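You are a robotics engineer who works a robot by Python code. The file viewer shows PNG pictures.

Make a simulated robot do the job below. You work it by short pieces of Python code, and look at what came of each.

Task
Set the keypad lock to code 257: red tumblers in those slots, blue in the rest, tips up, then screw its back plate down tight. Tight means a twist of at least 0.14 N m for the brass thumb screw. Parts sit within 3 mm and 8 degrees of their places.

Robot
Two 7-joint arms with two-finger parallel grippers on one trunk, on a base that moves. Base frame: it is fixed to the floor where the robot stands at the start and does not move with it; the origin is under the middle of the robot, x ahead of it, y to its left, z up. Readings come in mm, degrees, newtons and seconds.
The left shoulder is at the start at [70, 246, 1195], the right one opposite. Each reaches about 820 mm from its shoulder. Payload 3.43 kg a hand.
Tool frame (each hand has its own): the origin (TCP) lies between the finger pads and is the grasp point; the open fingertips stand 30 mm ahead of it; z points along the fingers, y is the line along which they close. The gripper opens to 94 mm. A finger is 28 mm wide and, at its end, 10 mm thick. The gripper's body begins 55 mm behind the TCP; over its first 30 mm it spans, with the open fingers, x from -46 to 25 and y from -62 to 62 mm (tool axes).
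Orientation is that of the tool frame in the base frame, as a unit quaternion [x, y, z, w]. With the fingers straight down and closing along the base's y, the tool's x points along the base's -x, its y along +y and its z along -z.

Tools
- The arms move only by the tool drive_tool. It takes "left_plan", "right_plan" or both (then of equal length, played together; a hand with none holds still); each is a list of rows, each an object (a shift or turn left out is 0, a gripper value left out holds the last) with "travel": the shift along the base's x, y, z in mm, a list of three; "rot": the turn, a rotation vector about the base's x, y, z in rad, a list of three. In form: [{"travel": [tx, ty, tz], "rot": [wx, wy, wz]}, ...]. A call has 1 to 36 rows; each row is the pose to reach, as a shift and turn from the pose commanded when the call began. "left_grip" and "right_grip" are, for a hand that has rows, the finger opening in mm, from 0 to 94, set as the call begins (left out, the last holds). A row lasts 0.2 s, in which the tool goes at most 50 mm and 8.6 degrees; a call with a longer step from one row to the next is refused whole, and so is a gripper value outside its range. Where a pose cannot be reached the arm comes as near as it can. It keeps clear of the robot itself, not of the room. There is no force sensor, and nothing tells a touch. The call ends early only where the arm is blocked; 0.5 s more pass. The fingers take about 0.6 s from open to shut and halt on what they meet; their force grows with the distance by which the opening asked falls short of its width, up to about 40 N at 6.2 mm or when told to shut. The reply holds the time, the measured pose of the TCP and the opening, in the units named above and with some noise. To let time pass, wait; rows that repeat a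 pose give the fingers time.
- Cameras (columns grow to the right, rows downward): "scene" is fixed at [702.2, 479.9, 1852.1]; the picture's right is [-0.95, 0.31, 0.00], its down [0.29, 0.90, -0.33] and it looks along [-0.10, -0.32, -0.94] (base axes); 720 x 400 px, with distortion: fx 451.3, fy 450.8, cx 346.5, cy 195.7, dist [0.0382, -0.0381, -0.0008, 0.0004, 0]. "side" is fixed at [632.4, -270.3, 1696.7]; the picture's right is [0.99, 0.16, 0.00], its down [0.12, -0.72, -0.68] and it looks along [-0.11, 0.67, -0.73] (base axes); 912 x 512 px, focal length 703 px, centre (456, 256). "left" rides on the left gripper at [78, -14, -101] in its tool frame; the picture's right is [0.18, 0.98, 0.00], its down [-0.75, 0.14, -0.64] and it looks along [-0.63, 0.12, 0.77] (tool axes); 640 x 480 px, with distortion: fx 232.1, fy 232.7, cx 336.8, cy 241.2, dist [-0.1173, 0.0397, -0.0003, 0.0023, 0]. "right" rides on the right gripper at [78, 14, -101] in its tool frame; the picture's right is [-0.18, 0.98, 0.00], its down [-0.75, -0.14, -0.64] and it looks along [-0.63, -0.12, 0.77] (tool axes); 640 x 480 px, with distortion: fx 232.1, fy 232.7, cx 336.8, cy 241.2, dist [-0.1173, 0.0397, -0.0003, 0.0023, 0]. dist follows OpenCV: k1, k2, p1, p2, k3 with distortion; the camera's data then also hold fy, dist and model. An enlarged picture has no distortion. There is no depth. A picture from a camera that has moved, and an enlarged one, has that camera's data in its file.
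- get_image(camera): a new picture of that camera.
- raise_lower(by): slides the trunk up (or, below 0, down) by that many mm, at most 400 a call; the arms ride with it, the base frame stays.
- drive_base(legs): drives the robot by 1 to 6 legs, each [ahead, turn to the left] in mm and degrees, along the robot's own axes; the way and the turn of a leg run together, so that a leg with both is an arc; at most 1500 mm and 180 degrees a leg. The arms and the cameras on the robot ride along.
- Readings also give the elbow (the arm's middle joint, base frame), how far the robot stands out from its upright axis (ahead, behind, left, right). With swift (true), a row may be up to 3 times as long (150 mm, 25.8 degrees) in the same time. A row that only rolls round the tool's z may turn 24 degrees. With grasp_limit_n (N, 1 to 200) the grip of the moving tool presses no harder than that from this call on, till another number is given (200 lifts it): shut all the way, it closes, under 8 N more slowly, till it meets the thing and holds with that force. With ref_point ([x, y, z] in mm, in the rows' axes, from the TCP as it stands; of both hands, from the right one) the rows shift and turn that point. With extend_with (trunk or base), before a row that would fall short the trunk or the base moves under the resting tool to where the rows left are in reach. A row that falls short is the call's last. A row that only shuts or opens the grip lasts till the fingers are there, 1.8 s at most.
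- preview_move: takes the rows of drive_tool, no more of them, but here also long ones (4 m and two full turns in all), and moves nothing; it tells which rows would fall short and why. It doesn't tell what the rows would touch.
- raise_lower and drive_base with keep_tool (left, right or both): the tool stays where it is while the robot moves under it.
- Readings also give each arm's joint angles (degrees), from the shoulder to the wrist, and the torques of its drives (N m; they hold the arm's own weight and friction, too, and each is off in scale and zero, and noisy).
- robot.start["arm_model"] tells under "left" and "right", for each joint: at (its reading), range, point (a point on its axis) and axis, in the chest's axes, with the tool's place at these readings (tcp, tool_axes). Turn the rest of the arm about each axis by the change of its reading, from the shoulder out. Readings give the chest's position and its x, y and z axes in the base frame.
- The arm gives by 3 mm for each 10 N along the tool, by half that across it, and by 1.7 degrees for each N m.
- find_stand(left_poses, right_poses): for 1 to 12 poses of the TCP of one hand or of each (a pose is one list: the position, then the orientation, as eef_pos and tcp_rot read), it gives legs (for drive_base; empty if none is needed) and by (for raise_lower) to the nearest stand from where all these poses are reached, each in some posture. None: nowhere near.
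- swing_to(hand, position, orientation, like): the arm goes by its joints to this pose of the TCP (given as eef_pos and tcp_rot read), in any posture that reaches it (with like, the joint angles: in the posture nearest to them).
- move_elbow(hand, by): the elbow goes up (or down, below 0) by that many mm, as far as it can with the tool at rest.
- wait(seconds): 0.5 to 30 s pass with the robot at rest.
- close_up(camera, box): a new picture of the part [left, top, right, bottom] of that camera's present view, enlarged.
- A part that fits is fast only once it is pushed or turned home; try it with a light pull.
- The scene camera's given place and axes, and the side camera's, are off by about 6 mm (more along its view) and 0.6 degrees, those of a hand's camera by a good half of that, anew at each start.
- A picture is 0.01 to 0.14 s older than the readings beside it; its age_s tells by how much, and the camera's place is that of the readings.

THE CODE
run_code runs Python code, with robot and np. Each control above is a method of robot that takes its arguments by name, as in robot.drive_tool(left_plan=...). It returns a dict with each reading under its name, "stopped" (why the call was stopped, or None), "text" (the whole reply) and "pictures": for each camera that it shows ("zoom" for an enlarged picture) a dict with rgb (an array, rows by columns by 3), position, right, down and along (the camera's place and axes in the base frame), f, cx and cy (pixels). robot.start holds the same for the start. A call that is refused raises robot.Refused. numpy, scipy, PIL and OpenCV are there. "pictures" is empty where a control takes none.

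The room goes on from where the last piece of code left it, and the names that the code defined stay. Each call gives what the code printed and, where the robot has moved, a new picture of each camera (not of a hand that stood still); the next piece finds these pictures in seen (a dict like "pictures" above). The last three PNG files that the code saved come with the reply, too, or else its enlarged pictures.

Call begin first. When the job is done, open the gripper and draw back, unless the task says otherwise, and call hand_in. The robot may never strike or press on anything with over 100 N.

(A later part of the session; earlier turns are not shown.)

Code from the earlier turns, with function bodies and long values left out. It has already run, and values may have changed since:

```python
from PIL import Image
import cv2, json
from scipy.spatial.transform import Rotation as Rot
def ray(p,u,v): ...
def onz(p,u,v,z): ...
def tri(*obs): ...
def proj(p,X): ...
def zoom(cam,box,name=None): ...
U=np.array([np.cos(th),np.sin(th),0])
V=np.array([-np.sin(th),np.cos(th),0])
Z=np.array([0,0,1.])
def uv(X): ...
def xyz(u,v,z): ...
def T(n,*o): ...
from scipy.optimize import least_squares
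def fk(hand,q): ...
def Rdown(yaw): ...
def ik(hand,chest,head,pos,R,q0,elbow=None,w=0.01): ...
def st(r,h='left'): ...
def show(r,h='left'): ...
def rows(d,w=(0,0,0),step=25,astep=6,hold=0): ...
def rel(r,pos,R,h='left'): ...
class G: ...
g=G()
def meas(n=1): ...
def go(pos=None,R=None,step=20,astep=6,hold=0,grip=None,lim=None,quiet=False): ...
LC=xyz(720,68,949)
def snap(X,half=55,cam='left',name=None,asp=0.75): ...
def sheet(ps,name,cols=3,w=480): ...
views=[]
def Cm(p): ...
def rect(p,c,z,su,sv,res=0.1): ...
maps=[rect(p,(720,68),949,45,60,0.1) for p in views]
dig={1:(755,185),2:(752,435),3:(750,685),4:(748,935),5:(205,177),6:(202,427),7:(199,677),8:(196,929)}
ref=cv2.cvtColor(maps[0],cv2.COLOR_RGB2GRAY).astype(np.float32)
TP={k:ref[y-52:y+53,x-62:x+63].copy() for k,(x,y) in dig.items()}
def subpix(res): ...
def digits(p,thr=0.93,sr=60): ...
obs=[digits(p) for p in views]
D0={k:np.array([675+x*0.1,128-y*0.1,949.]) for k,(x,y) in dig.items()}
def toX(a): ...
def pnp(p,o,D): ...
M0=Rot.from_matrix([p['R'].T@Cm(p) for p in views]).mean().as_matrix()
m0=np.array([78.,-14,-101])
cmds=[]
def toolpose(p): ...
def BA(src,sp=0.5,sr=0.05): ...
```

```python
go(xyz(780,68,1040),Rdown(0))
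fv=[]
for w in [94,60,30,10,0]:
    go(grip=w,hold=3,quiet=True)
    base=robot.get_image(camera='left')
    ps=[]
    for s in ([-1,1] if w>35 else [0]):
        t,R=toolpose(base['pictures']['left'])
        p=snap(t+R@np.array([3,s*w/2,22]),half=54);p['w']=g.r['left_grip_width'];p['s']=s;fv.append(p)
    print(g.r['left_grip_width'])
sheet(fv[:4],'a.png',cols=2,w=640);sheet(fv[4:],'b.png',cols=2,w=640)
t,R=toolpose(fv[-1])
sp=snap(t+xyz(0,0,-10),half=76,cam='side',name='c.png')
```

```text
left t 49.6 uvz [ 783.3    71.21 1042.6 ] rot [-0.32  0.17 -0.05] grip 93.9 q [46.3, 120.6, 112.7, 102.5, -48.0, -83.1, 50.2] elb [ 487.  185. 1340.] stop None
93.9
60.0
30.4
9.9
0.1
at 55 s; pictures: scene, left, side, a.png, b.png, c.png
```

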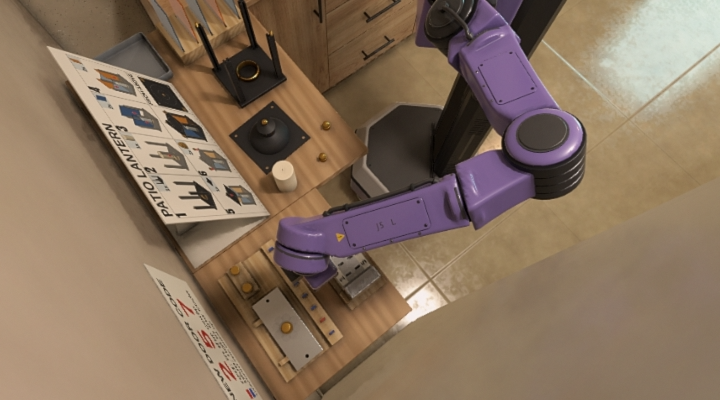

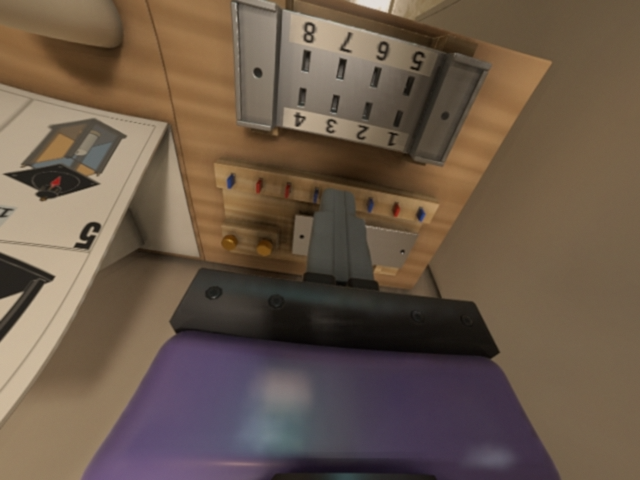

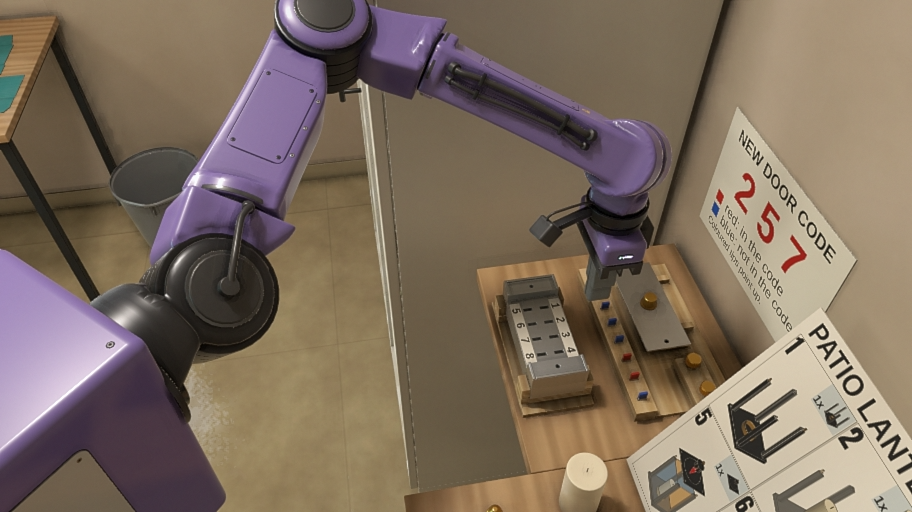

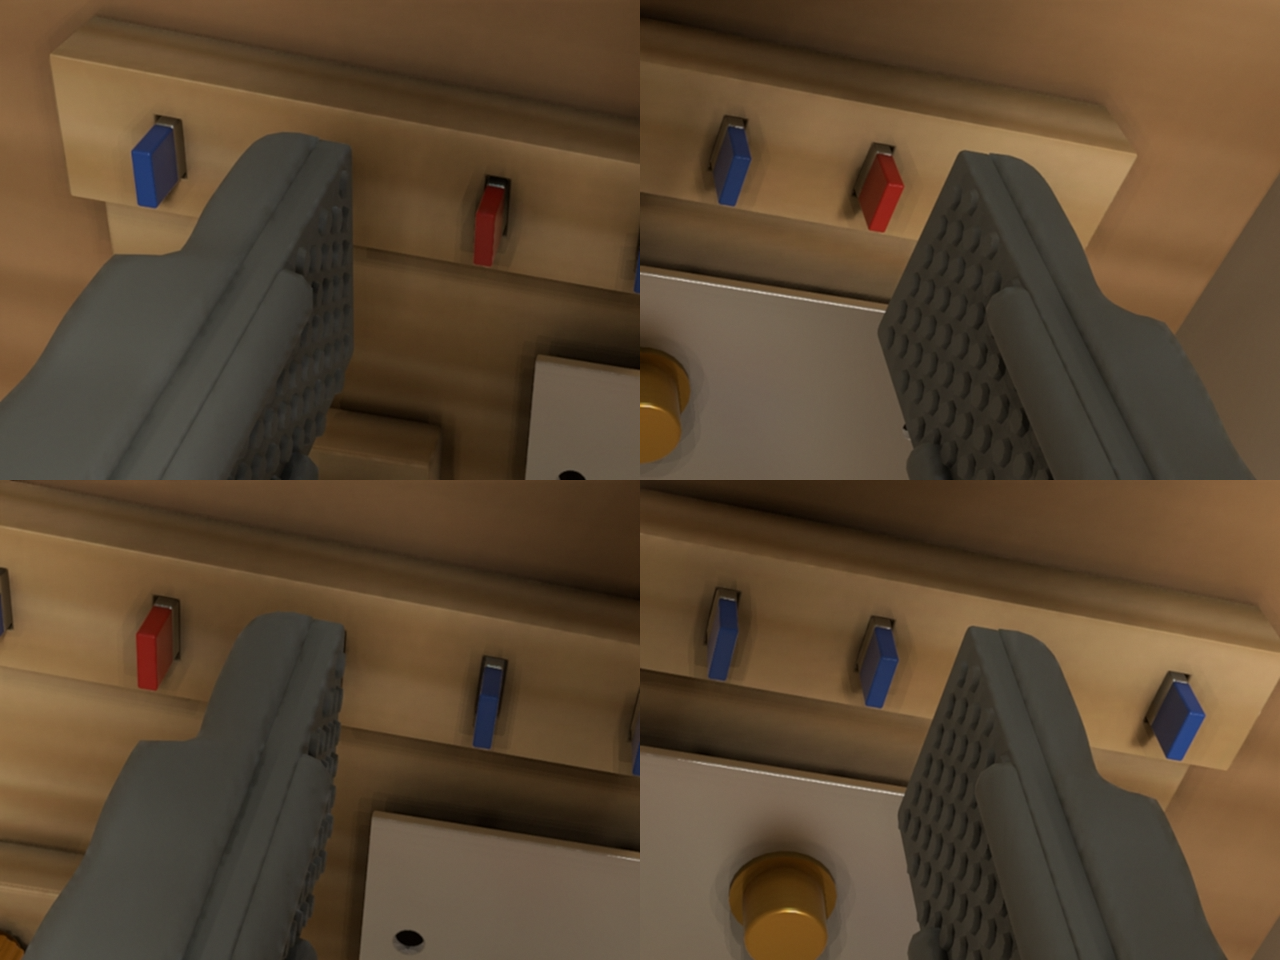

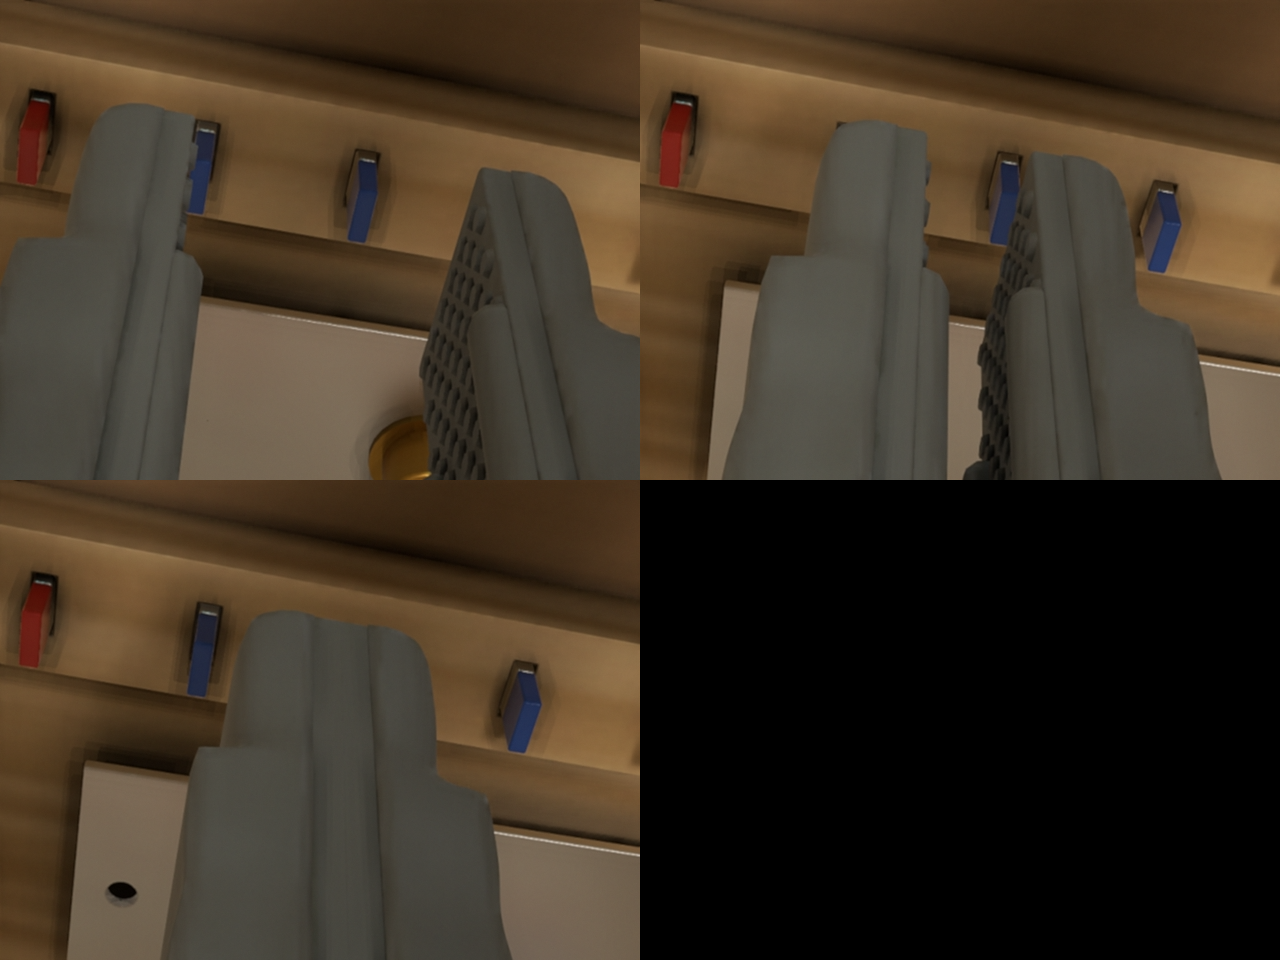

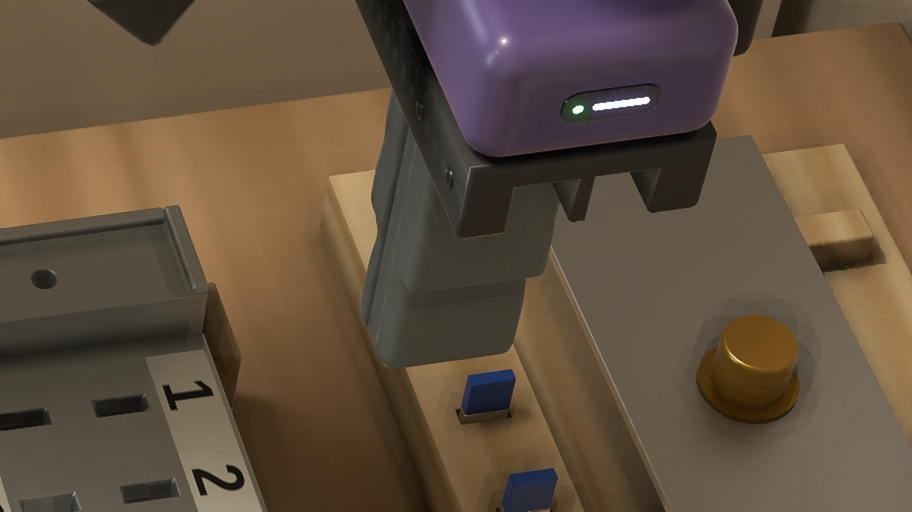

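```python
fo=[(0,-1,'c',351,146),(0,-1,'s',318,140),(0,-1,'r',353,358),(1,1,'c',323,151),(1,1,'s',351,154),(1,1,'r',238,333),
(2,-1,'c',344,146),(2,-1,'s',311,137),(3,1,'c',330,147),(3,1,'s',359,150),(3,1,'r',258,337),
(4,-1,'c',196,117),(4,-1,'s',162,110),(4,1,'c',483,168),(4,1,'s',512,171),(4,1,'r',420,372),
(5,-1,'c',287,132),(5,-1,'s',256,127),(5,1,'c',393,152),(5,1,'s',423,156),(6,-1,'s',310,136),(6,1,'s',369,146)]
def f(x):
    dr=Rot.from_rotvec(np.radians([-0.25,-0.09,x[0]])).as_matrix();e=[]
    for i,s,k,a,b in fo:
        p=fv[i];w=p['w']/2
        X={'c':[x[2],x[1]+s*(w+x[4]),x[3]],'s':[x[5],x[1]+s*(w+x[7]),x[6]],'r':[x[8],x[1]+s*(w+x[4]),x[9]]}[k]
        c=(np.array(X)-(m0+[3.3,-1.6,0]))@(dr@M0)
        e+=[c[0]/c[2]*p['f']+p['cx']-a,c[1]/c[2]*p['f']+p['cy']-b]
    return e
s=least_squares(f,[-1,0,14,30,0,14,30,3,-14,30]);print(s.x,np.round(s.fun,1))
```

```text
[ -0.61  -0.13  13.97  30.52   0.61  14.37  30.08   3.77 -13.77  30.6 ] [-2.   0.6 -0.3 -0.4 -1.3 -0.  -0.1 -1.   0.2 -0.3 -1.   2.3 -0.6 -0.1  2.   2.  -0.  -1.1 -0.1 -0.3 -1.2  2.2 -2.3 -0.3  2.  -0.1 -0.6 -0.2 -0.2
  0.5  1.6 -4.6  2.   1.6  4.3 -0.  -2.4 -0.5 -2.8 -0.7 -4.3 -1.   6.8  1.4]
at 55 s; pictures: none, as the robot has not moved
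```

```python
DR=np.array([-0.25,-0.09,-0.65])
def f2(x): return f(np.r_[DR[2],x])
s=least_squares(f2,s.x[1:]);print(s.x)
mC=m0+np.array([3.3,-1.6,0])-np.array([(s.x[1]+s.x[7])/2,s.x[0],0.5]);MC=Rot.from_rotvec(np.radians(DR)).as_matrix()@M0
print('mC',mC)
def withpose(p,t,R):
    q=dict(p);C=R@MC;q['position']=t+R@mC;q['right'],q['down'],q['along']=C[:,0],C[:,1],C[:,2];q['t'],q['Rt']=t,R;return q
# lock points with this calibration, scale fixed by 25 mm pitch
n=len(views)
def fb(x):
    D=x[:16].reshape(8,2);zz=x[16];e=[]
    for i,(p,o) in enumerate(zip(views,obs)):
        t,R=toolpose(p);t=(t+p['tcp'])/2;y=x[17+6*i:23+6*i];t=t+y[:3];R=Rot.from_rotvec(np.radians(y[3:])).as_matrix()@R
        Xs=np.array([toX([*D[k-1],zz]) for k in o]);xs=np.array([o[k] for k in o]);c=(Xs-t-R@mC)@(R@MC)
        e+=list((c[:,:2]/c[:,2:]*p['f']+[p['cx'],p['cy']]-xs).ravel()/0.1)+list(y[:3]/0.5)+list(y[3:]/0.05)
    e+=[(np.linalg.norm(D[0]-D[3])+np.linalg.norm(D[4]-D[7])-np.linalg.norm(D0[1]-D0[4])-np.linalg.norm(D0[5]-D0[8]))/0.1]
    return np.array(e)
sb=least_squares(fb,np.concatenate([np.array([D0[k][:2] for k in range(1,9)]).ravel(),[949],np.zeros(6*n)]))
ZL=sb.x[16];DD={k:np.r_[sb.x[2*k-2:2*k],ZL] for k in range(1,9)};print(sb.cost,ZL,np.array(list(DD.values())).T)
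Y=sb.x[17:].reshape(n,6);print(np.c_[uv(Y[:,:3]),uv(Y[:,3:])])
cv_=[]
for i,p in enumerate(views):
    t,R=toolpose(p);t=(t+p['tcp'])/2;cv_.append(withpose(p,t+Y[i,:3],Rot.from_rotvec(np.radians(Y[i,3:])).as_matrix()@R))
mm=np.array([rect(p,(720,72),ZL,45,60,0.1) for p in cv_]).astype(float)
wt=(mm.sum(-1,keepdims=True)>10);avg=((mm*wt).sum(0)/np.maximum(wt.sum(0),1))
Image.fromarray(np.clip(avg*1.5,0,255).astype(np.uint8)).save('a.png')
```

```text
[ -0.09  13.98  30.53   0.61  14.37  30.09   3.78 -13.74  30.58]
mC [  81.18  -15.51 -101.5 ]
22.442729661388807 949.5238094381766 [[747.62 747.54 747.55 747.57 692.54 692.49 692.44 692.39]
 [109.87  84.84  59.82  34.86 110.04  85.02  60.03  34.86]
 [949.52 949.52 949.52 949.52 949.52 949.52 949.52 949.52]]
[[ 1.01  0.93 -0.46  0.01 -0.04 -0.03]
 [-0.5  -0.34 -0.6   0.01  0.   -0.09]
 [-0.56  0.42  0.82  0.01  0.03  0.04]
 [ 0.18 -0.76  0.39  0.   -0.02  0.01]
 [-0.64 -0.6   0.29 -0.01  0.02 -0.02]
 [ 0.17  0.16 -0.87 -0.01  0.01  0.05]
 [ 0.37  0.16  0.3   0.03  0.01  0.03]
 [-0.03  0.04  0.13  0.    0.    0.01]]
at 55 s; pictures: a.png
```

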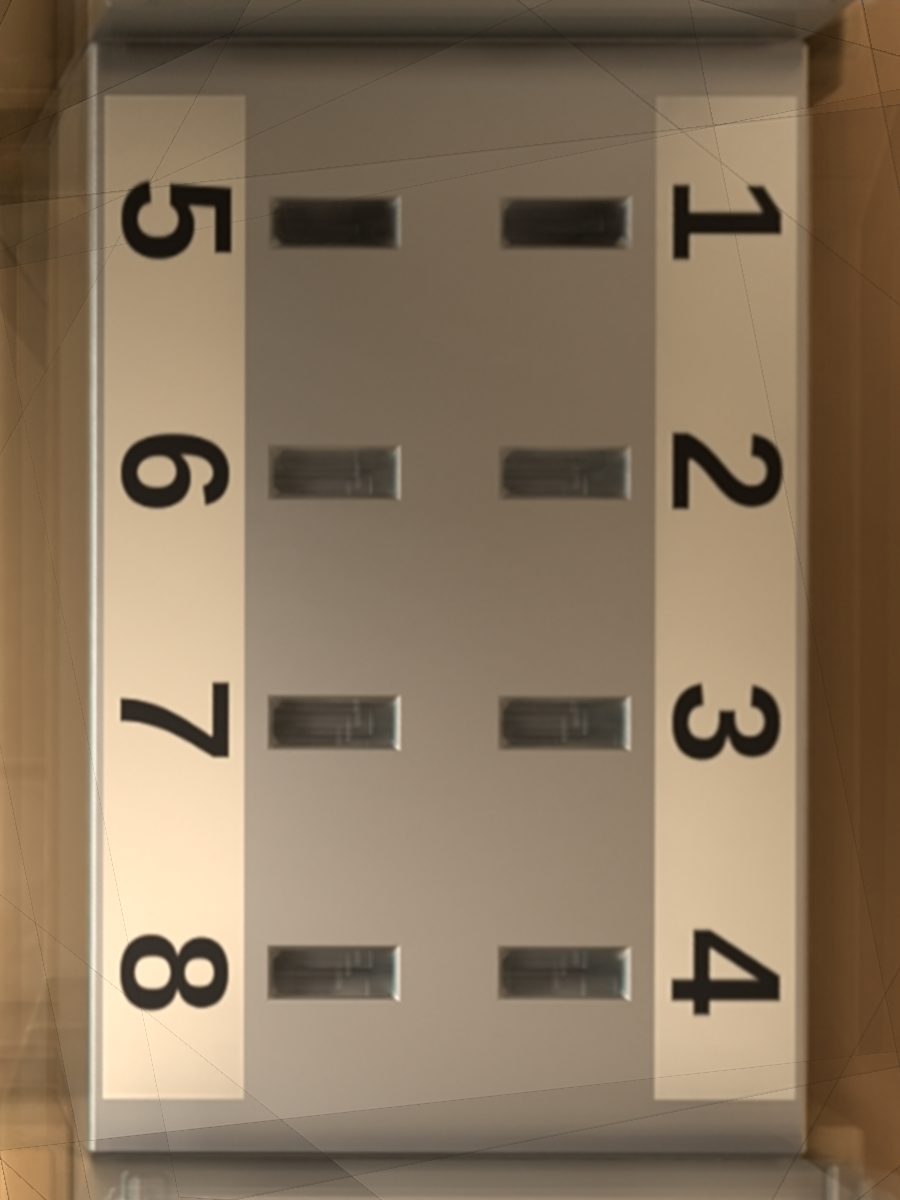

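```python
SL={}
for k in range(1,9):
    du=11.5 if k<=4 else -11.5;dv=37.5-25*((k-1)%4)
    SL[k]=np.array([720.05+du+dv*0.0026,72.2+dv-du*0.0026,ZL])
gav=cv2.cvtColor(avg.astype(np.uint8),cv2.COLOR_RGB2GRAY).astype(np.float32)
dig2={k:(int(round((DD[k][0]-675)*10)),int(round((132-DD[k][1])*10))) for k in DD}
DP={k:np.array([675+x*.1,132-y*.1,ZL]) for k,(x,y) in dig2.items()}
TP2={k:gav[y-52:y+53,x-62:x+63].copy() for k,(x,y) in dig2.items()}
def digits2(q,thr=0.95,sr=40):
    m=cv2.cvtColor(rect(q,(720,72),ZL,45,60,0.1),cv2.COLOR_RGB2GRAY).astype(np.float32)
    m=cv2.copyMakeBorder(m,sr,sr,sr,sr,cv2.BORDER_CONSTANT,value=0);out={}
    for k,(x,y) in dig2.items():
        a,b,s=subpix(cv2.matchTemplate(m[y-52:y+53+2*sr,x-62:x+63+2*sr],TP2[k],cv2.TM_CCOEFF_NORMED))
        if s>thr: out[k]=proj(q,xyz(675+(x+a-sr)*0.1,132-(y+b-sr)*0.1,ZL))[0]
    return out
def zbox(pb,Xs,margin=6,minhalf=54):
    c=proj(pb,Xs);lo=c.min(0)-margin;hi=c.max(0)+margin
    lo=np.clip(lo,0,[640,480]);hi=np.clip(hi,0,[640,480]);mid=(lo+hi)/2
    half=int(min(320,max(minhalf,(hi-lo)[0]/2,(hi-lo)[1]/2/0.75)))
    l=int(np.clip(mid[0]-half,0,640-2*half));t=int(np.clip(mid[1]-half*.75,0,480-1.5*half))
    return [l,t,l+2*half,t+int(1.5*half)]
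def locate(verbose=True):
    pb=robot.get_image(camera='left')['pictures']['left'];t,R=toolpose(pb);qb=withpose(pb,t,R)
    Xs=np.array([xyz(u,v,ZL) for u in (685,755) for v in (28,117)])
    p=robot.close_up(camera='left',box=zbox(qb,Xs,2))['pictures']['zoom'];t,R=toolpose(p)
    t1,R1=t,R
    for it in range(2):
        o=digits2(withpose(p,t1,R1))
        if len(o)<2: print('locate failed',list(o));g.t,g.Rt,g.pb,g.lz=t,R,qb,p;g.ok=False;return t,R
        Xs=np.array([toX(DP[k]) for k in o]);xs=np.array([o[k] for k in o])
        def f(y):
            Rr=Rot.from_rotvec(np.radians(y[3:])).as_matrix()@R;c=(Xs-t-y[:3]-Rr@mC)@(Rr@MC)
            return np.r_[(c[:,:2]/c[:,2:]*p['f']+[p['cx'],p['cy']]-xs).ravel()/0.1,y[:3]/0.8,y[3:]/0.05]
        s=least_squares(f,np.zeros(6),loss='soft_l1');y=s.x
        t1,R1=t+y[:3],Rot.from_rotvec(np.radians(y[3:])).as_matrix()@R
    g.t,g.Rt=t1,R1;g.pb=withpose(pb,t1,R1);g.lz=withpose(p,t1,R1);g.ok=True
    if verbose: print('loc',uv(t1),'rot',uv(Rot.from_matrix(R1@Rdown(0).T).as_rotvec(degrees=True)),'n',len(o),'rms',round(np.sqrt(np.mean(s.fun[:-6]**2))*.1,2),'corr',uv(y[:3]),'cmd',uv(g.p))
    return t1,R1
def look(Xs,name=None,margin=6,minhalf=54):
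    p=robot.close_up(camera='left',box=zbox(g.pb,np.atleast_2d(Xs),margin,minhalf))['pictures']['zoom']
    q=withpose(p,g.t,g.Rt)
    if name: Image.fromarray(q['rgb']).save(name)
    return q
go(grip=94,hold=2,quiet=True)
RV=[]
TB0=[np.array([825,178.5-30*i,928.]) for i in range(8)]
for (u_,v_,z_,yaw) in [(800,72,1010,0),(850,130,1020,0),(850,20,1020,0)]:
    go(xyz(u_,v_,z_),Rdown(yaw),hold=1,quiet=True);locate()
    RV.append([look(toX(TB0[i])/2+toX(TB0[i+1])/2) for i in (0,2,4,6)])
sheet(sum(RV,[]),'a.png',cols=4,w=480)
```

```text
loc [ 802.7    75.05 1011.97] rot [-0.44  0.22  0.1 ] n 5 rms 0.05 corr [ 0.24 -0.9   1.38] cmd [ 800.   72. 1010.]
locate failed []
loc [ 851.9    20.99 1022.74] rot [-0.34  0.22  0.08] n 4 rms 0.01 corr [-0.27 -1.35 -0.18] cmd [ 850.   20. 1020.]
at 61 s; pictures: scene, left, side, a.png
```

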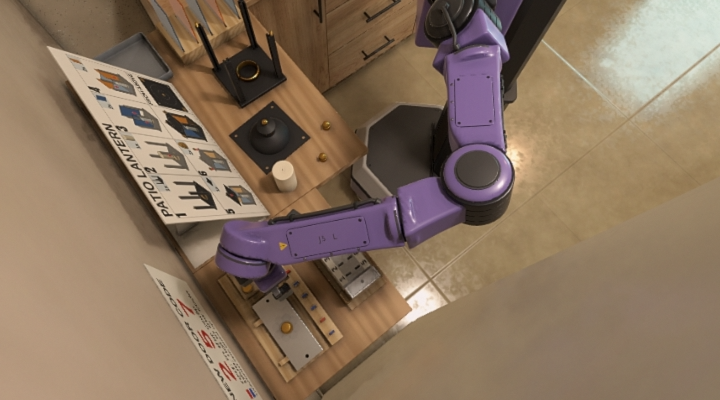

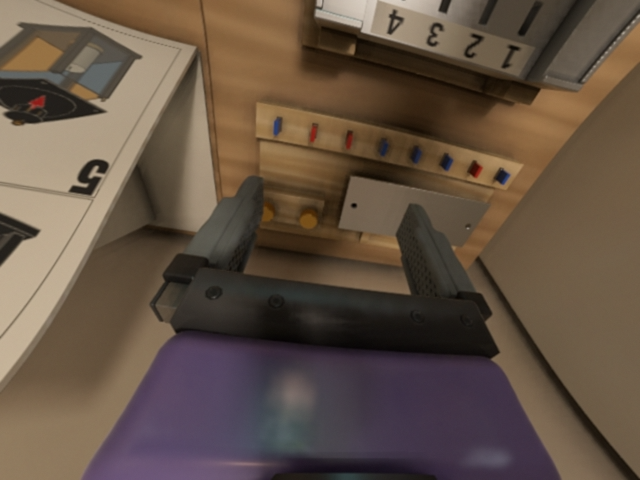

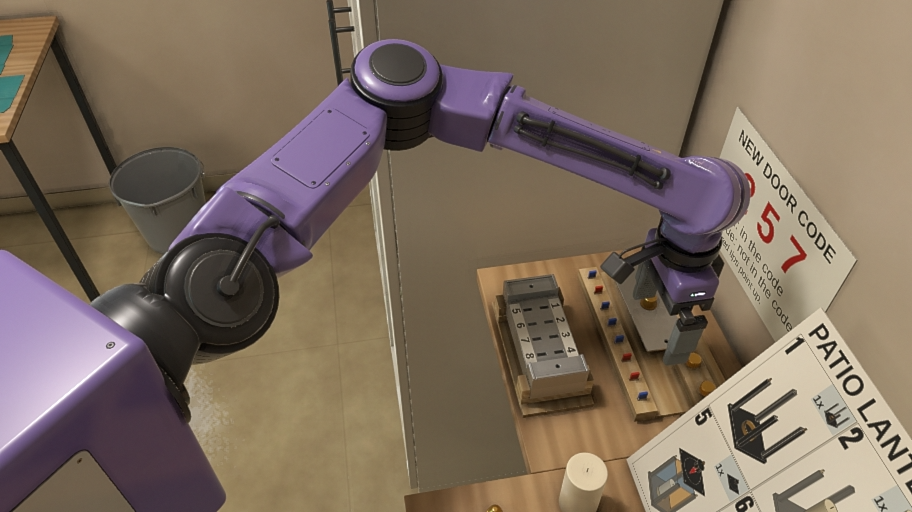

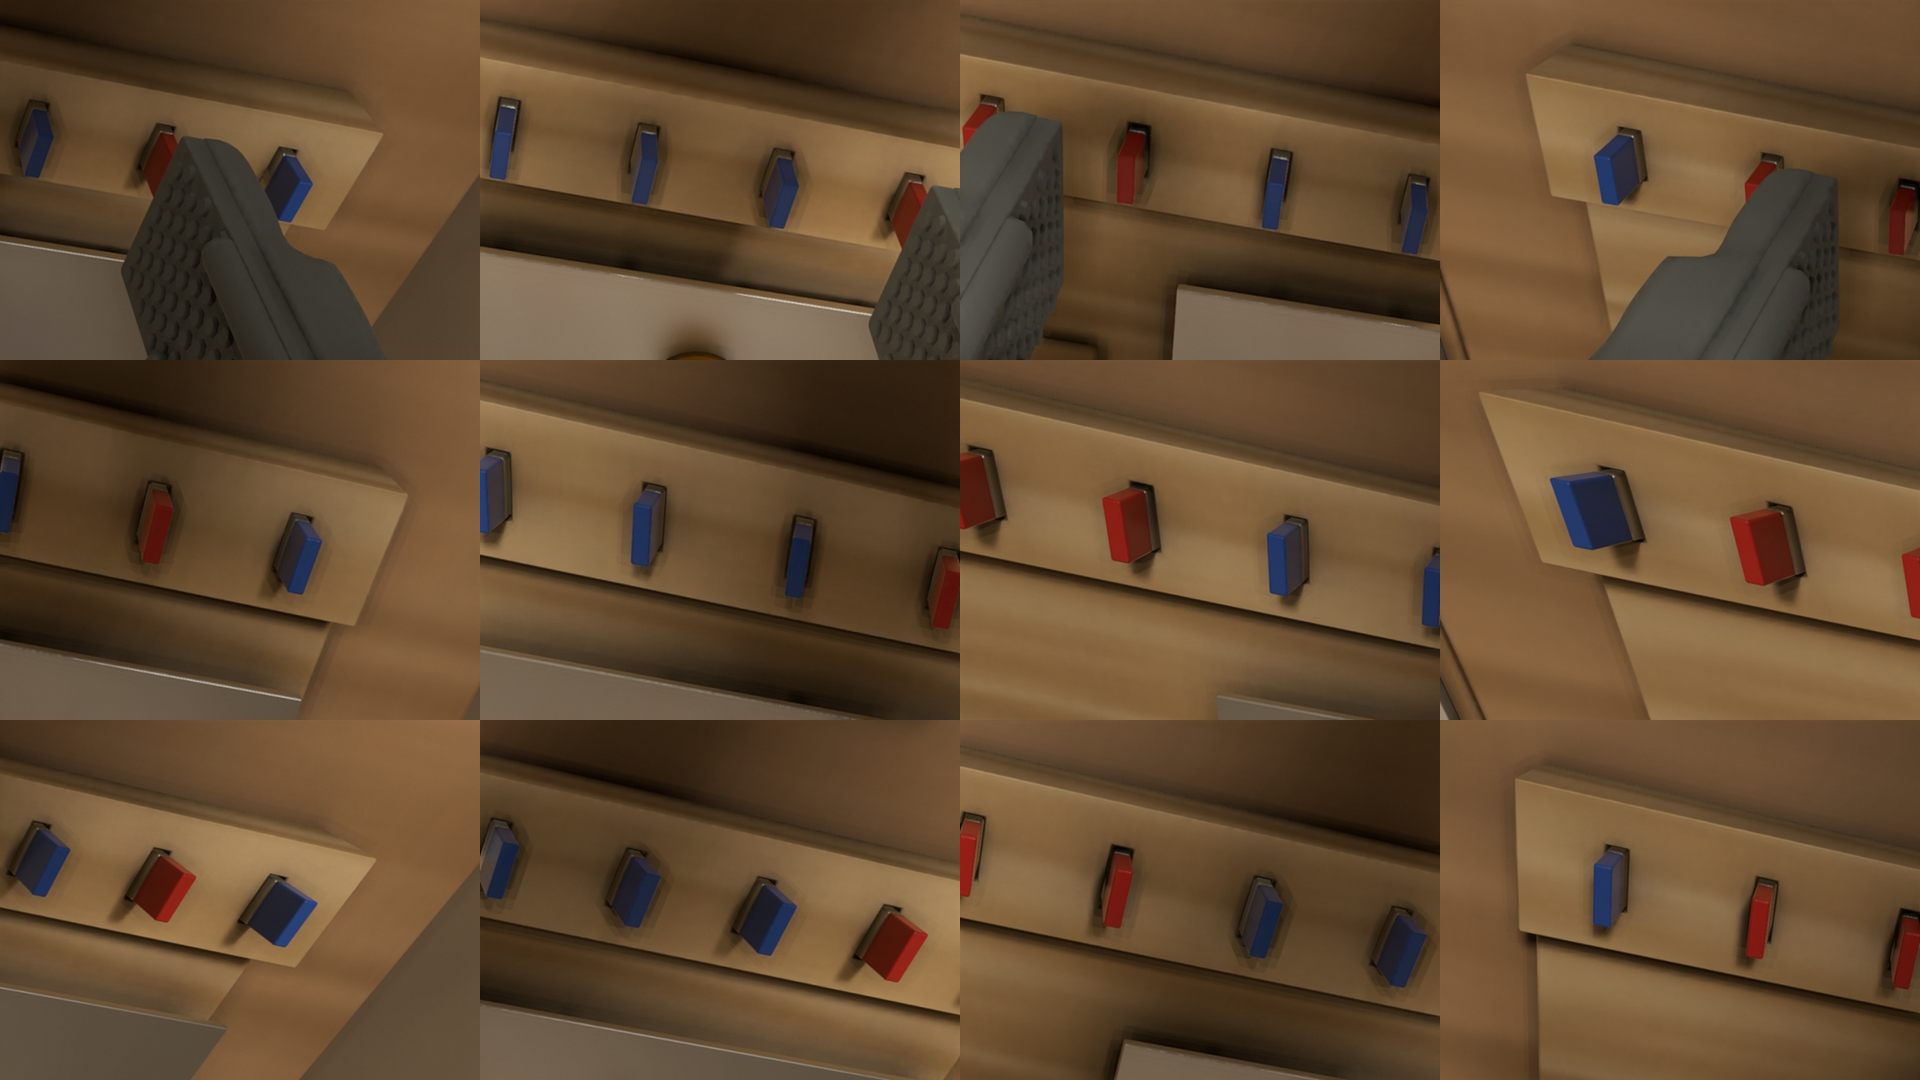

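```python
COL=['b','r','b','b','b','r','r','b']
def cmask(rgb,c):
    a=cv2.GaussianBlur(rgb,(0,0),0.8).astype(float)+1;r_,g_,b_=a[...,0],a[...,1],a[...,2]
    return (b_/r_>0.92)&(b_/g_>1.12) if c=='b' else (r_/g_>2.15)
ang=np.radians(np.arange(0,360,15));DIRS=np.stack([np.cos(ang),np.sin(ang)])
def support(q,c,X,amin=300):
    m=cmask(q['rgb'],c).astype(np.uint8);m=cv2.morphologyEx(m,cv2.MORPH_OPEN,np.ones((3,3)))
    n_,lab,stt,cen=cv2.connectedComponentsWithStats(m);pp=proj(q,X)[0]
    ok=[i for i in range(1,n_) if stt[i,4]>amin and np.linalg.norm(cen[i]-pp)<60]
    if not ok: return None
    i=min(ok,key=lambda i:np.linalg.norm(cen[i]-pp));ys,xs=np.nonzero(lab==i)
    return (np.c_[xs,ys]@DIRS).max(0)+0.5
def boxpts(c,dims,rv=(0,0,0)):
    w,t,h=dims;Rr=Rot.from_rotvec(np.radians(rv)).as_matrix()
    L_=np.array([[a*w/2,b*t/2,-k*h] for a in(-1,1) for b in(-1,1) for k in(0,1)])@Rr.T+np.array(c)
    return L_@np.stack([U,V,Z])
def pj(q,X):
    c=(X-q['position'])@Cm(q);return c[:,:2]/c[:,2:]*q['f']+[q['cx'],q['cy']]
ob=[]
for vi in range(3):
    for i in range(8):
        if vi==0 and i in (0,1,6): continue
        q=RV[vi][i//2];s_=support(q,COL[i],toX(TB0[i]-[0,0,4]))
        if s_ is not None: ob.append((vi,i,q,s_))
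print([(a,b) for a,b,_,_ in ob])
def ft(x):
    e=[]
    for vi,i,q,s_ in ob:
        X=boxpts(x[6+3*i:9+3*i],x[:3])
        if vi==1: X=X-x[3:6]
        e+=list((pj(q,X)@DIRS).max(0)-s_)
    return np.r_[e,x[3:6]]
s=least_squares(ft,np.r_[10,3,8,0,0,0,np.ravel(TB0)],loss='soft_l1');print(s.x[:6],np.sqrt(np.mean(s.fun**2)));TB=s.x[6:].reshape(8,3);TD=s.x[:3];print(TB)
Image.fromarray(np.vstack([np.hstack([rect(RV[vi][j],(825,163.5-60*j),z_,20,30,0.1) for j in range(4)]) for vi,z_ in ((0,918),(2,918))])).save('a.png')
```

```text
[(0, 2), (0, 3), (0, 4), (0, 5), (0, 7), (1, 0), (1, 1), (1, 2), (1, 3), (1, 4), (1, 5), (1, 6), (1, 7), (2, 0), (2, 1), (2, 2), (2, 3), (2, 4), (2, 5), (2, 6), (2, 7)]
[10.58  2.98 10.83  0.19  0.3   0.68] 1.237302807872377
[[825.66 177.97 930.15]
 [825.76 147.79 929.97]
 [825.44 117.43 930.45]
 [825.31  87.26 930.57]
 [825.22  57.14 930.61]
 [825.06  27.01 930.59]
 [825.06  -3.17 930.53]
 [824.87 -33.05 930.8 ]]
at 61 s; pictures: a.png
```

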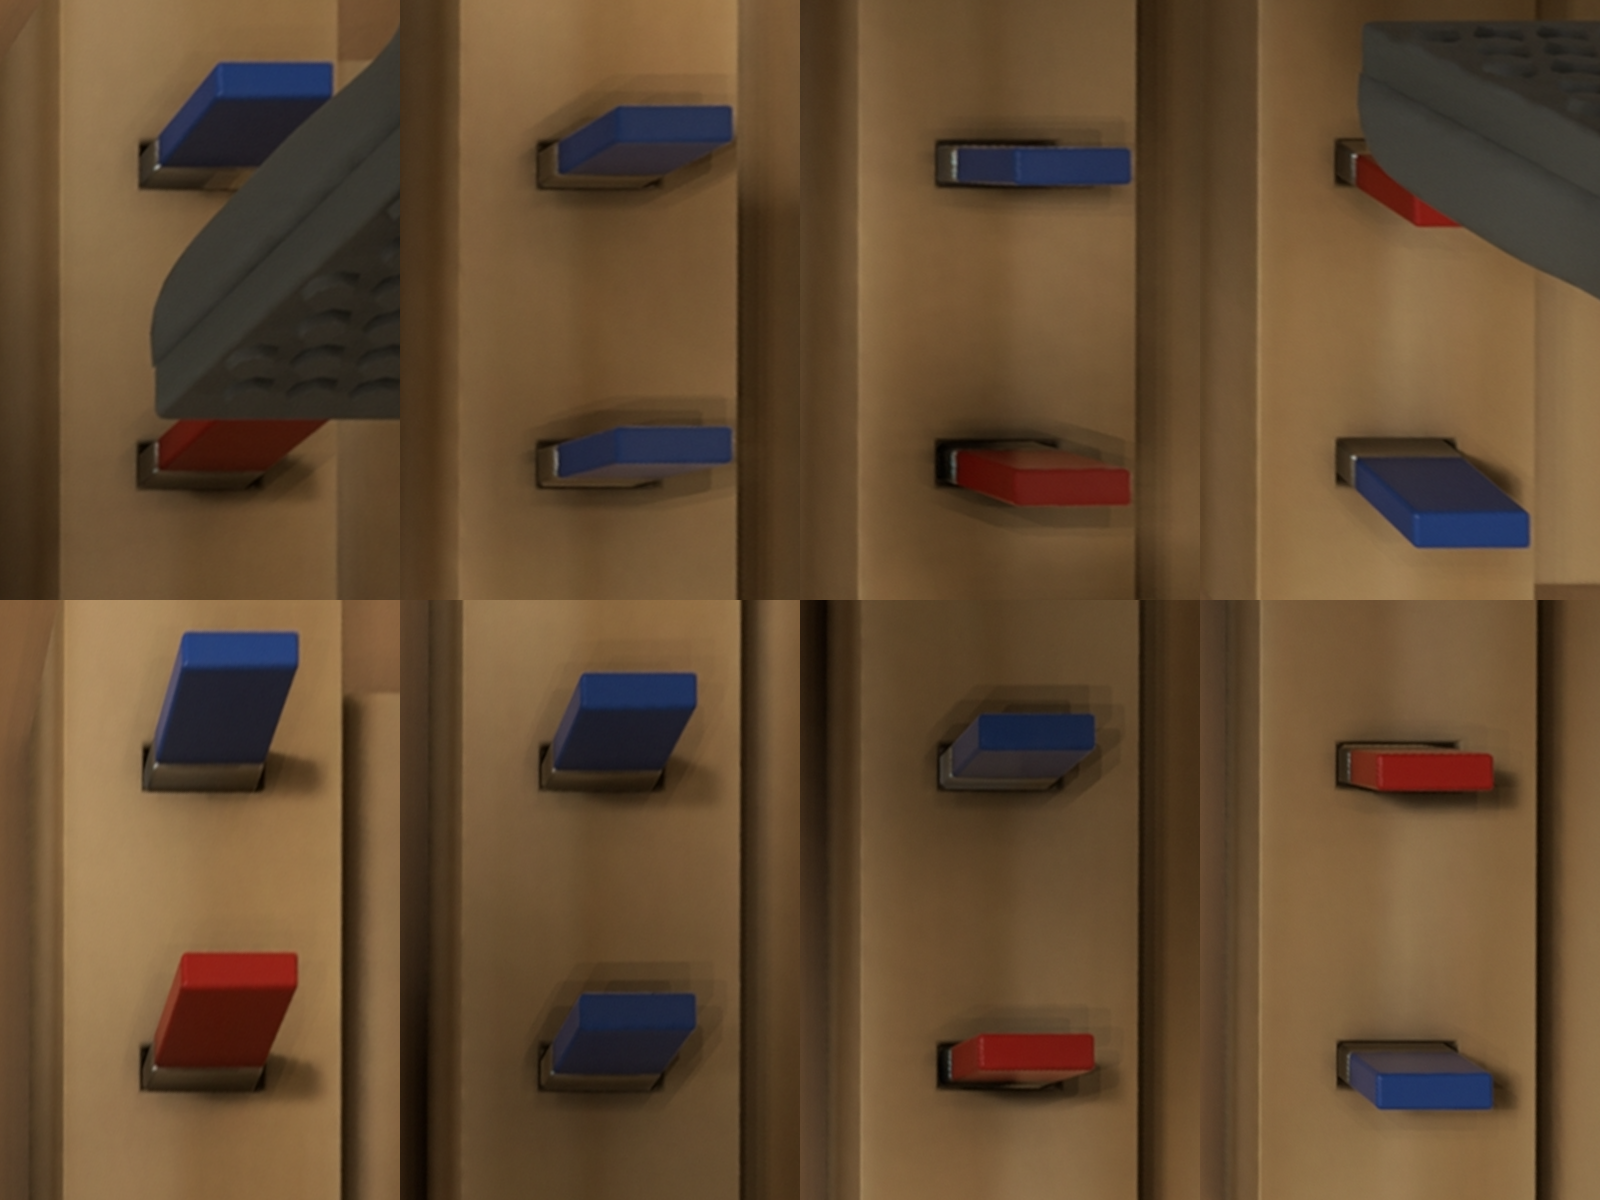

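```python
def servo(tgt,Rt=None,tol=(0.25,0.25,0.5),atol=0.2,n=6,gain=1.0,verbose=True,maxstep=6):
    Rt=Rdown(0) if Rt is None else Rt
    for i in range(n+1):
        t,R=locate(False);e=np.array(tgt,float)-uv(t);w=Rot.from_matrix(Rt@R.T).as_rotvec()
        if verbose: print('  err',e,'ang',uv(np.degrees(w)),'ok' if g.ok else 'NOLOC')
        if not g.ok: return False
        if (np.abs(e)<=tol).all() and np.degrees(np.linalg.norm(w))<atol: return True
        if i==n: return False
        e=np.clip(e,-maxstep,maxstep)
        go(g.p+gain*toX(e),Rot.from_rotvec(w*0.8).as_matrix()@g.R,hold=1,quiet=True)
TB[:,2]=930.5
go(xyz(823,86,985),hold=1,grip=14)
servo([TB[3,0],TB[3,1],970])
look(toX(TB[3]),'a.png')
sp=snap(toX(TB[3]+[-6,-8,12]),half=76,cam='side',name='c.png')
```

```text
left t 62.2 uvz [825.33  86.25 983.8 ] rot [-0.41  0.3  -0.05] grip 14.0 q [45.3, 109.4, 108.4, 88.7, -52.0, -78.5, 43.8] elb [ 528.  177. 1300.] stop None
  err [ -1.02   0.15 -14.12] ang [ 0.37 -0.21 -0.05] ok
  err [ 0.78  0.43 -8.85] ang [-0.14  0.11 -0.04] ok
  err [-0.07 -0.71 -3.07] ang [-0.02 -0.08 -0.09] ok
  err [-0.25  0.41 -0.15] ang [-0.09  0.12 -0.09] ok
  err [1.   0.58 0.25] ang [-0.03  0.04 -0.07] ok
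  err [-0.32 -1.22 -0.65] ang [-0.03  0.05 -0.08] ok
  err [-0.05 -0.73 -0.73] ang [ 0.4  -0.09  0.37] ok
at 66 s; pictures: scene, left, side, a.png, c.png
```

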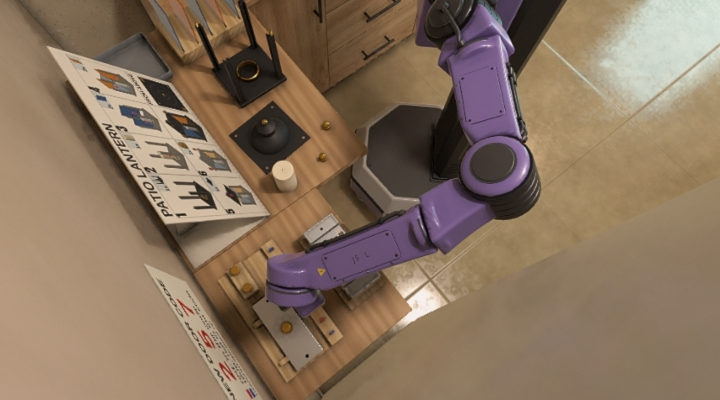

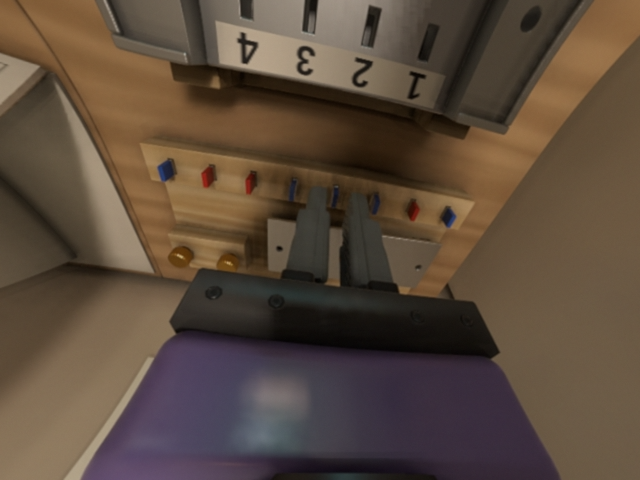

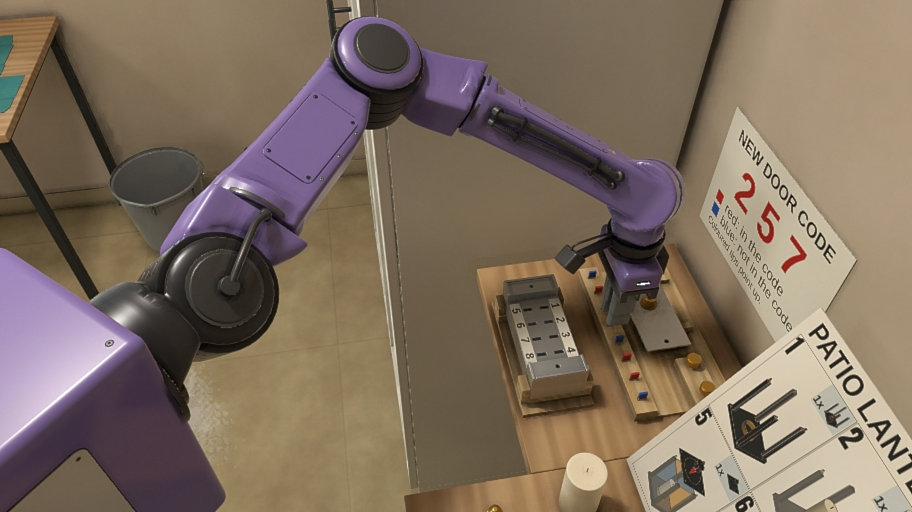

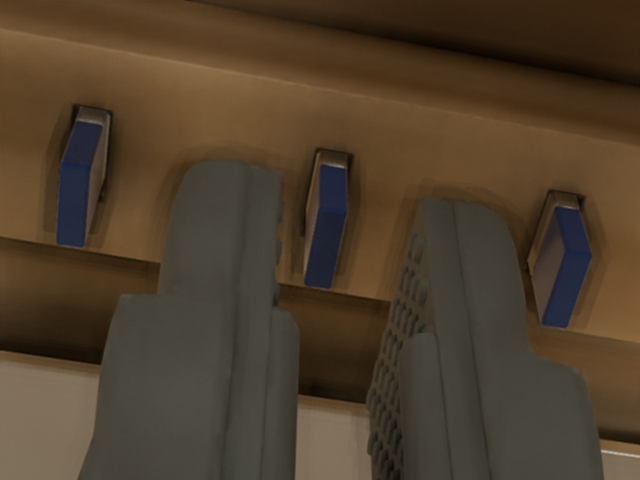

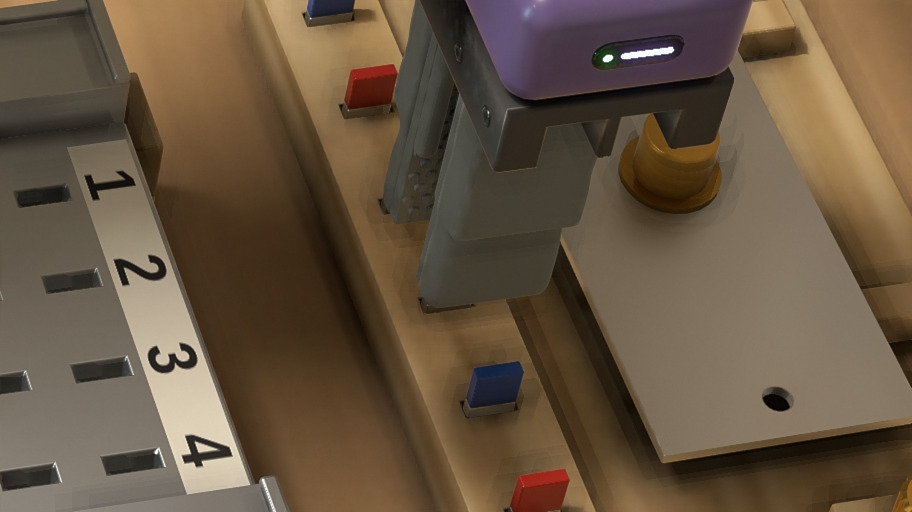

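```python
def rep(tag):
    t,R=locate(False);print(tag,'t-cmd',uv(t-g.p),'t',uv(t),'rot',uv(Rot.from_matrix(R@Rdown(0).T).as_rotvec(degrees=True)),g.r['left_joint angles'])
rep('now')
for i in range(3):
    g.r=robot.wait(seconds=0.7);rep('wait')
for i in range(2):
    go(hold=1,quiet=True);rep('null')
for d in [(0,-.3,0)]*4+[(0,.3,0)]*4+[(.3,0,0)]*3+[(-.3,0,0)]*3:
    go(g.p+toX(d),hold=1,quiet=True);rep(str(d))
```

```text
now t-cmd [2.25 2.36 1.34] t [825.36  87.99 970.72] rot [-0.4   0.09 -0.37] [45.4, 108.4, 106.6, 88.2, -53.0, -76.3, 42.5]
wait t-cmd [2.42 2.41 1.18] t [825.54  88.05 970.57] rot [-0.34  0.05 -0.29] [45.3, 108.4, 106.6, 88.3, -53.1, -76.3, 42.6]
wait t-cmd [2.43 2.44 1.23] t [825.54  88.08 970.61] rot [-0.34  0.05 -0.28] [45.3, 108.4, 106.6, 88.3, -53.1, -76.3, 42.6]
wait t-cmd [2.43 2.45 1.24] t [825.55  88.08 970.62] rot [-0.34  0.04 -0.28] [45.3, 108.4, 106.6, 88.3, -53.1, -76.3, 42.6]
null t-cmd [2.43 2.44 1.23] t [825.55  88.08 970.61] rot [-0.34  0.05 -0.28] [45.3, 108.4, 106.6, 88.3, -53.1, -76.3, 42.6]
null t-cmd [2.43 2.43 1.23] t [825.55  88.07 970.61] rot [-0.34  0.05 -0.28] [45.3, 108.4, 106.6, 88.3, -53.1, -76.3, 42.6]
(0, -0.3, 0) t-cmd [2.06 2.04 0.91] t [825.18  87.38 970.3 ] rot [-0.3   0.13 -0.27] [45.3, 108.5, 106.6, 88.4, -53.2, -76.2, 42.8]
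(0, -0.3, 0) t-cmd [2.35 2.54 0.8 ] t [825.46  87.57 970.18] rot [-0.31  0.14 -0.27] [45.3, 108.4, 106.6, 88.3, -53.2, -76.2, 42.7]
(0, -0.3, 0) t-cmd [1.96 2.29 0.07] t [825.08  87.02 969.45] rot [-0.3   0.03 -0.29] [45.3, 108.4, 106.5, 88.4, -53.3, -76.0, 42.8]
(0, -0.3, 0) t-cmd [ 1.77  2.36 -0.32] t [824.89  86.79 969.06] rot [-0.31  0.04 -0.29] [45.3, 108.4, 106.5, 88.5, -53.3, -76.0, 42.8]
(0, 0.3, 0) t-cmd [ 1.8   2.03 -0.28] t [824.92  86.76 969.1 ] rot [-0.32  0.04 -0.29] [45.3, 108.4, 106.5, 88.5, -53.3, -76.0, 42.8]
(0, 0.3, 0) t-cmd [2.44 2.49 0.35] t [825.55  87.53 969.74] rot [-0.21  0.15 -0.26] [45.4, 108.4, 106.6, 88.3, -53.2, -76.2, 42.7]
(0, 0.3, 0) t-cmd [2.63 2.2  0.52] t [825.75  87.54 969.9 ] rot [-0.2   0.14 -0.28] [45.4, 108.3, 106.6, 88.2, -53.2, -76.2, 42.7]
(0, 0.3, 0) t-cmd [2.08 2.5  0.31] t [825.19  88.14 969.69] rot [-0.19  0.15 -0.28] [45.4, 108.5, 106.5, 88.3, -53.2, -76.1, 42.6]
(0.3, 0, 0) t-cmd [1.65 2.55 0.32] t [825.07  88.18 969.7 ] rot [-0.26  0.06 -0.3 ] [45.4, 108.5, 106.5, 88.3, -53.2, -76.1, 42.6]
(0.3, 0, 0) t-cmd [1.33 2.61 0.4 ] t [825.05  88.25 969.78] rot [-0.25  0.07 -0.3 ] [45.4, 108.5, 106.5, 88.3, -53.2, -76.1, 42.6]
(0.3, 0, 0) t-cmd [2.53 2.82 0.12] t [826.55  88.45 969.5 ] rot [-0.34  0.12 -0.28] [45.4, 108.2, 106.5, 87.9, -53.1, -76.3, 42.5]
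(-0.3, 0, 0) t-cmd [2.58 2.34 0.57] t [826.29  87.97 969.95] rot [-0.33  0.19 -0.28] [45.4, 108.3, 106.6, 88.1, -53.2, -76.3, 42.6]
(-0.3, 0, 0) t-cmd [1.67 1.98 1.01] t [825.08  87.61 970.39] rot [-0.23  0.   -0.29] [45.4, 108.5, 106.5, 88.4, -53.2, -76.2, 42.7]
(-0.3, 0, 0) t-cmd [1.78 1.99 0.89] t [824.89  87.62 970.28] rot [-0.24  0.02 -0.28] [45.4, 108.5, 106.5, 88.5, -53.2, -76.2, 42.7]
at 76 s; pictures: scene, side, 206_zoom.png, 209_zoom.png, 212_zoom.png
```

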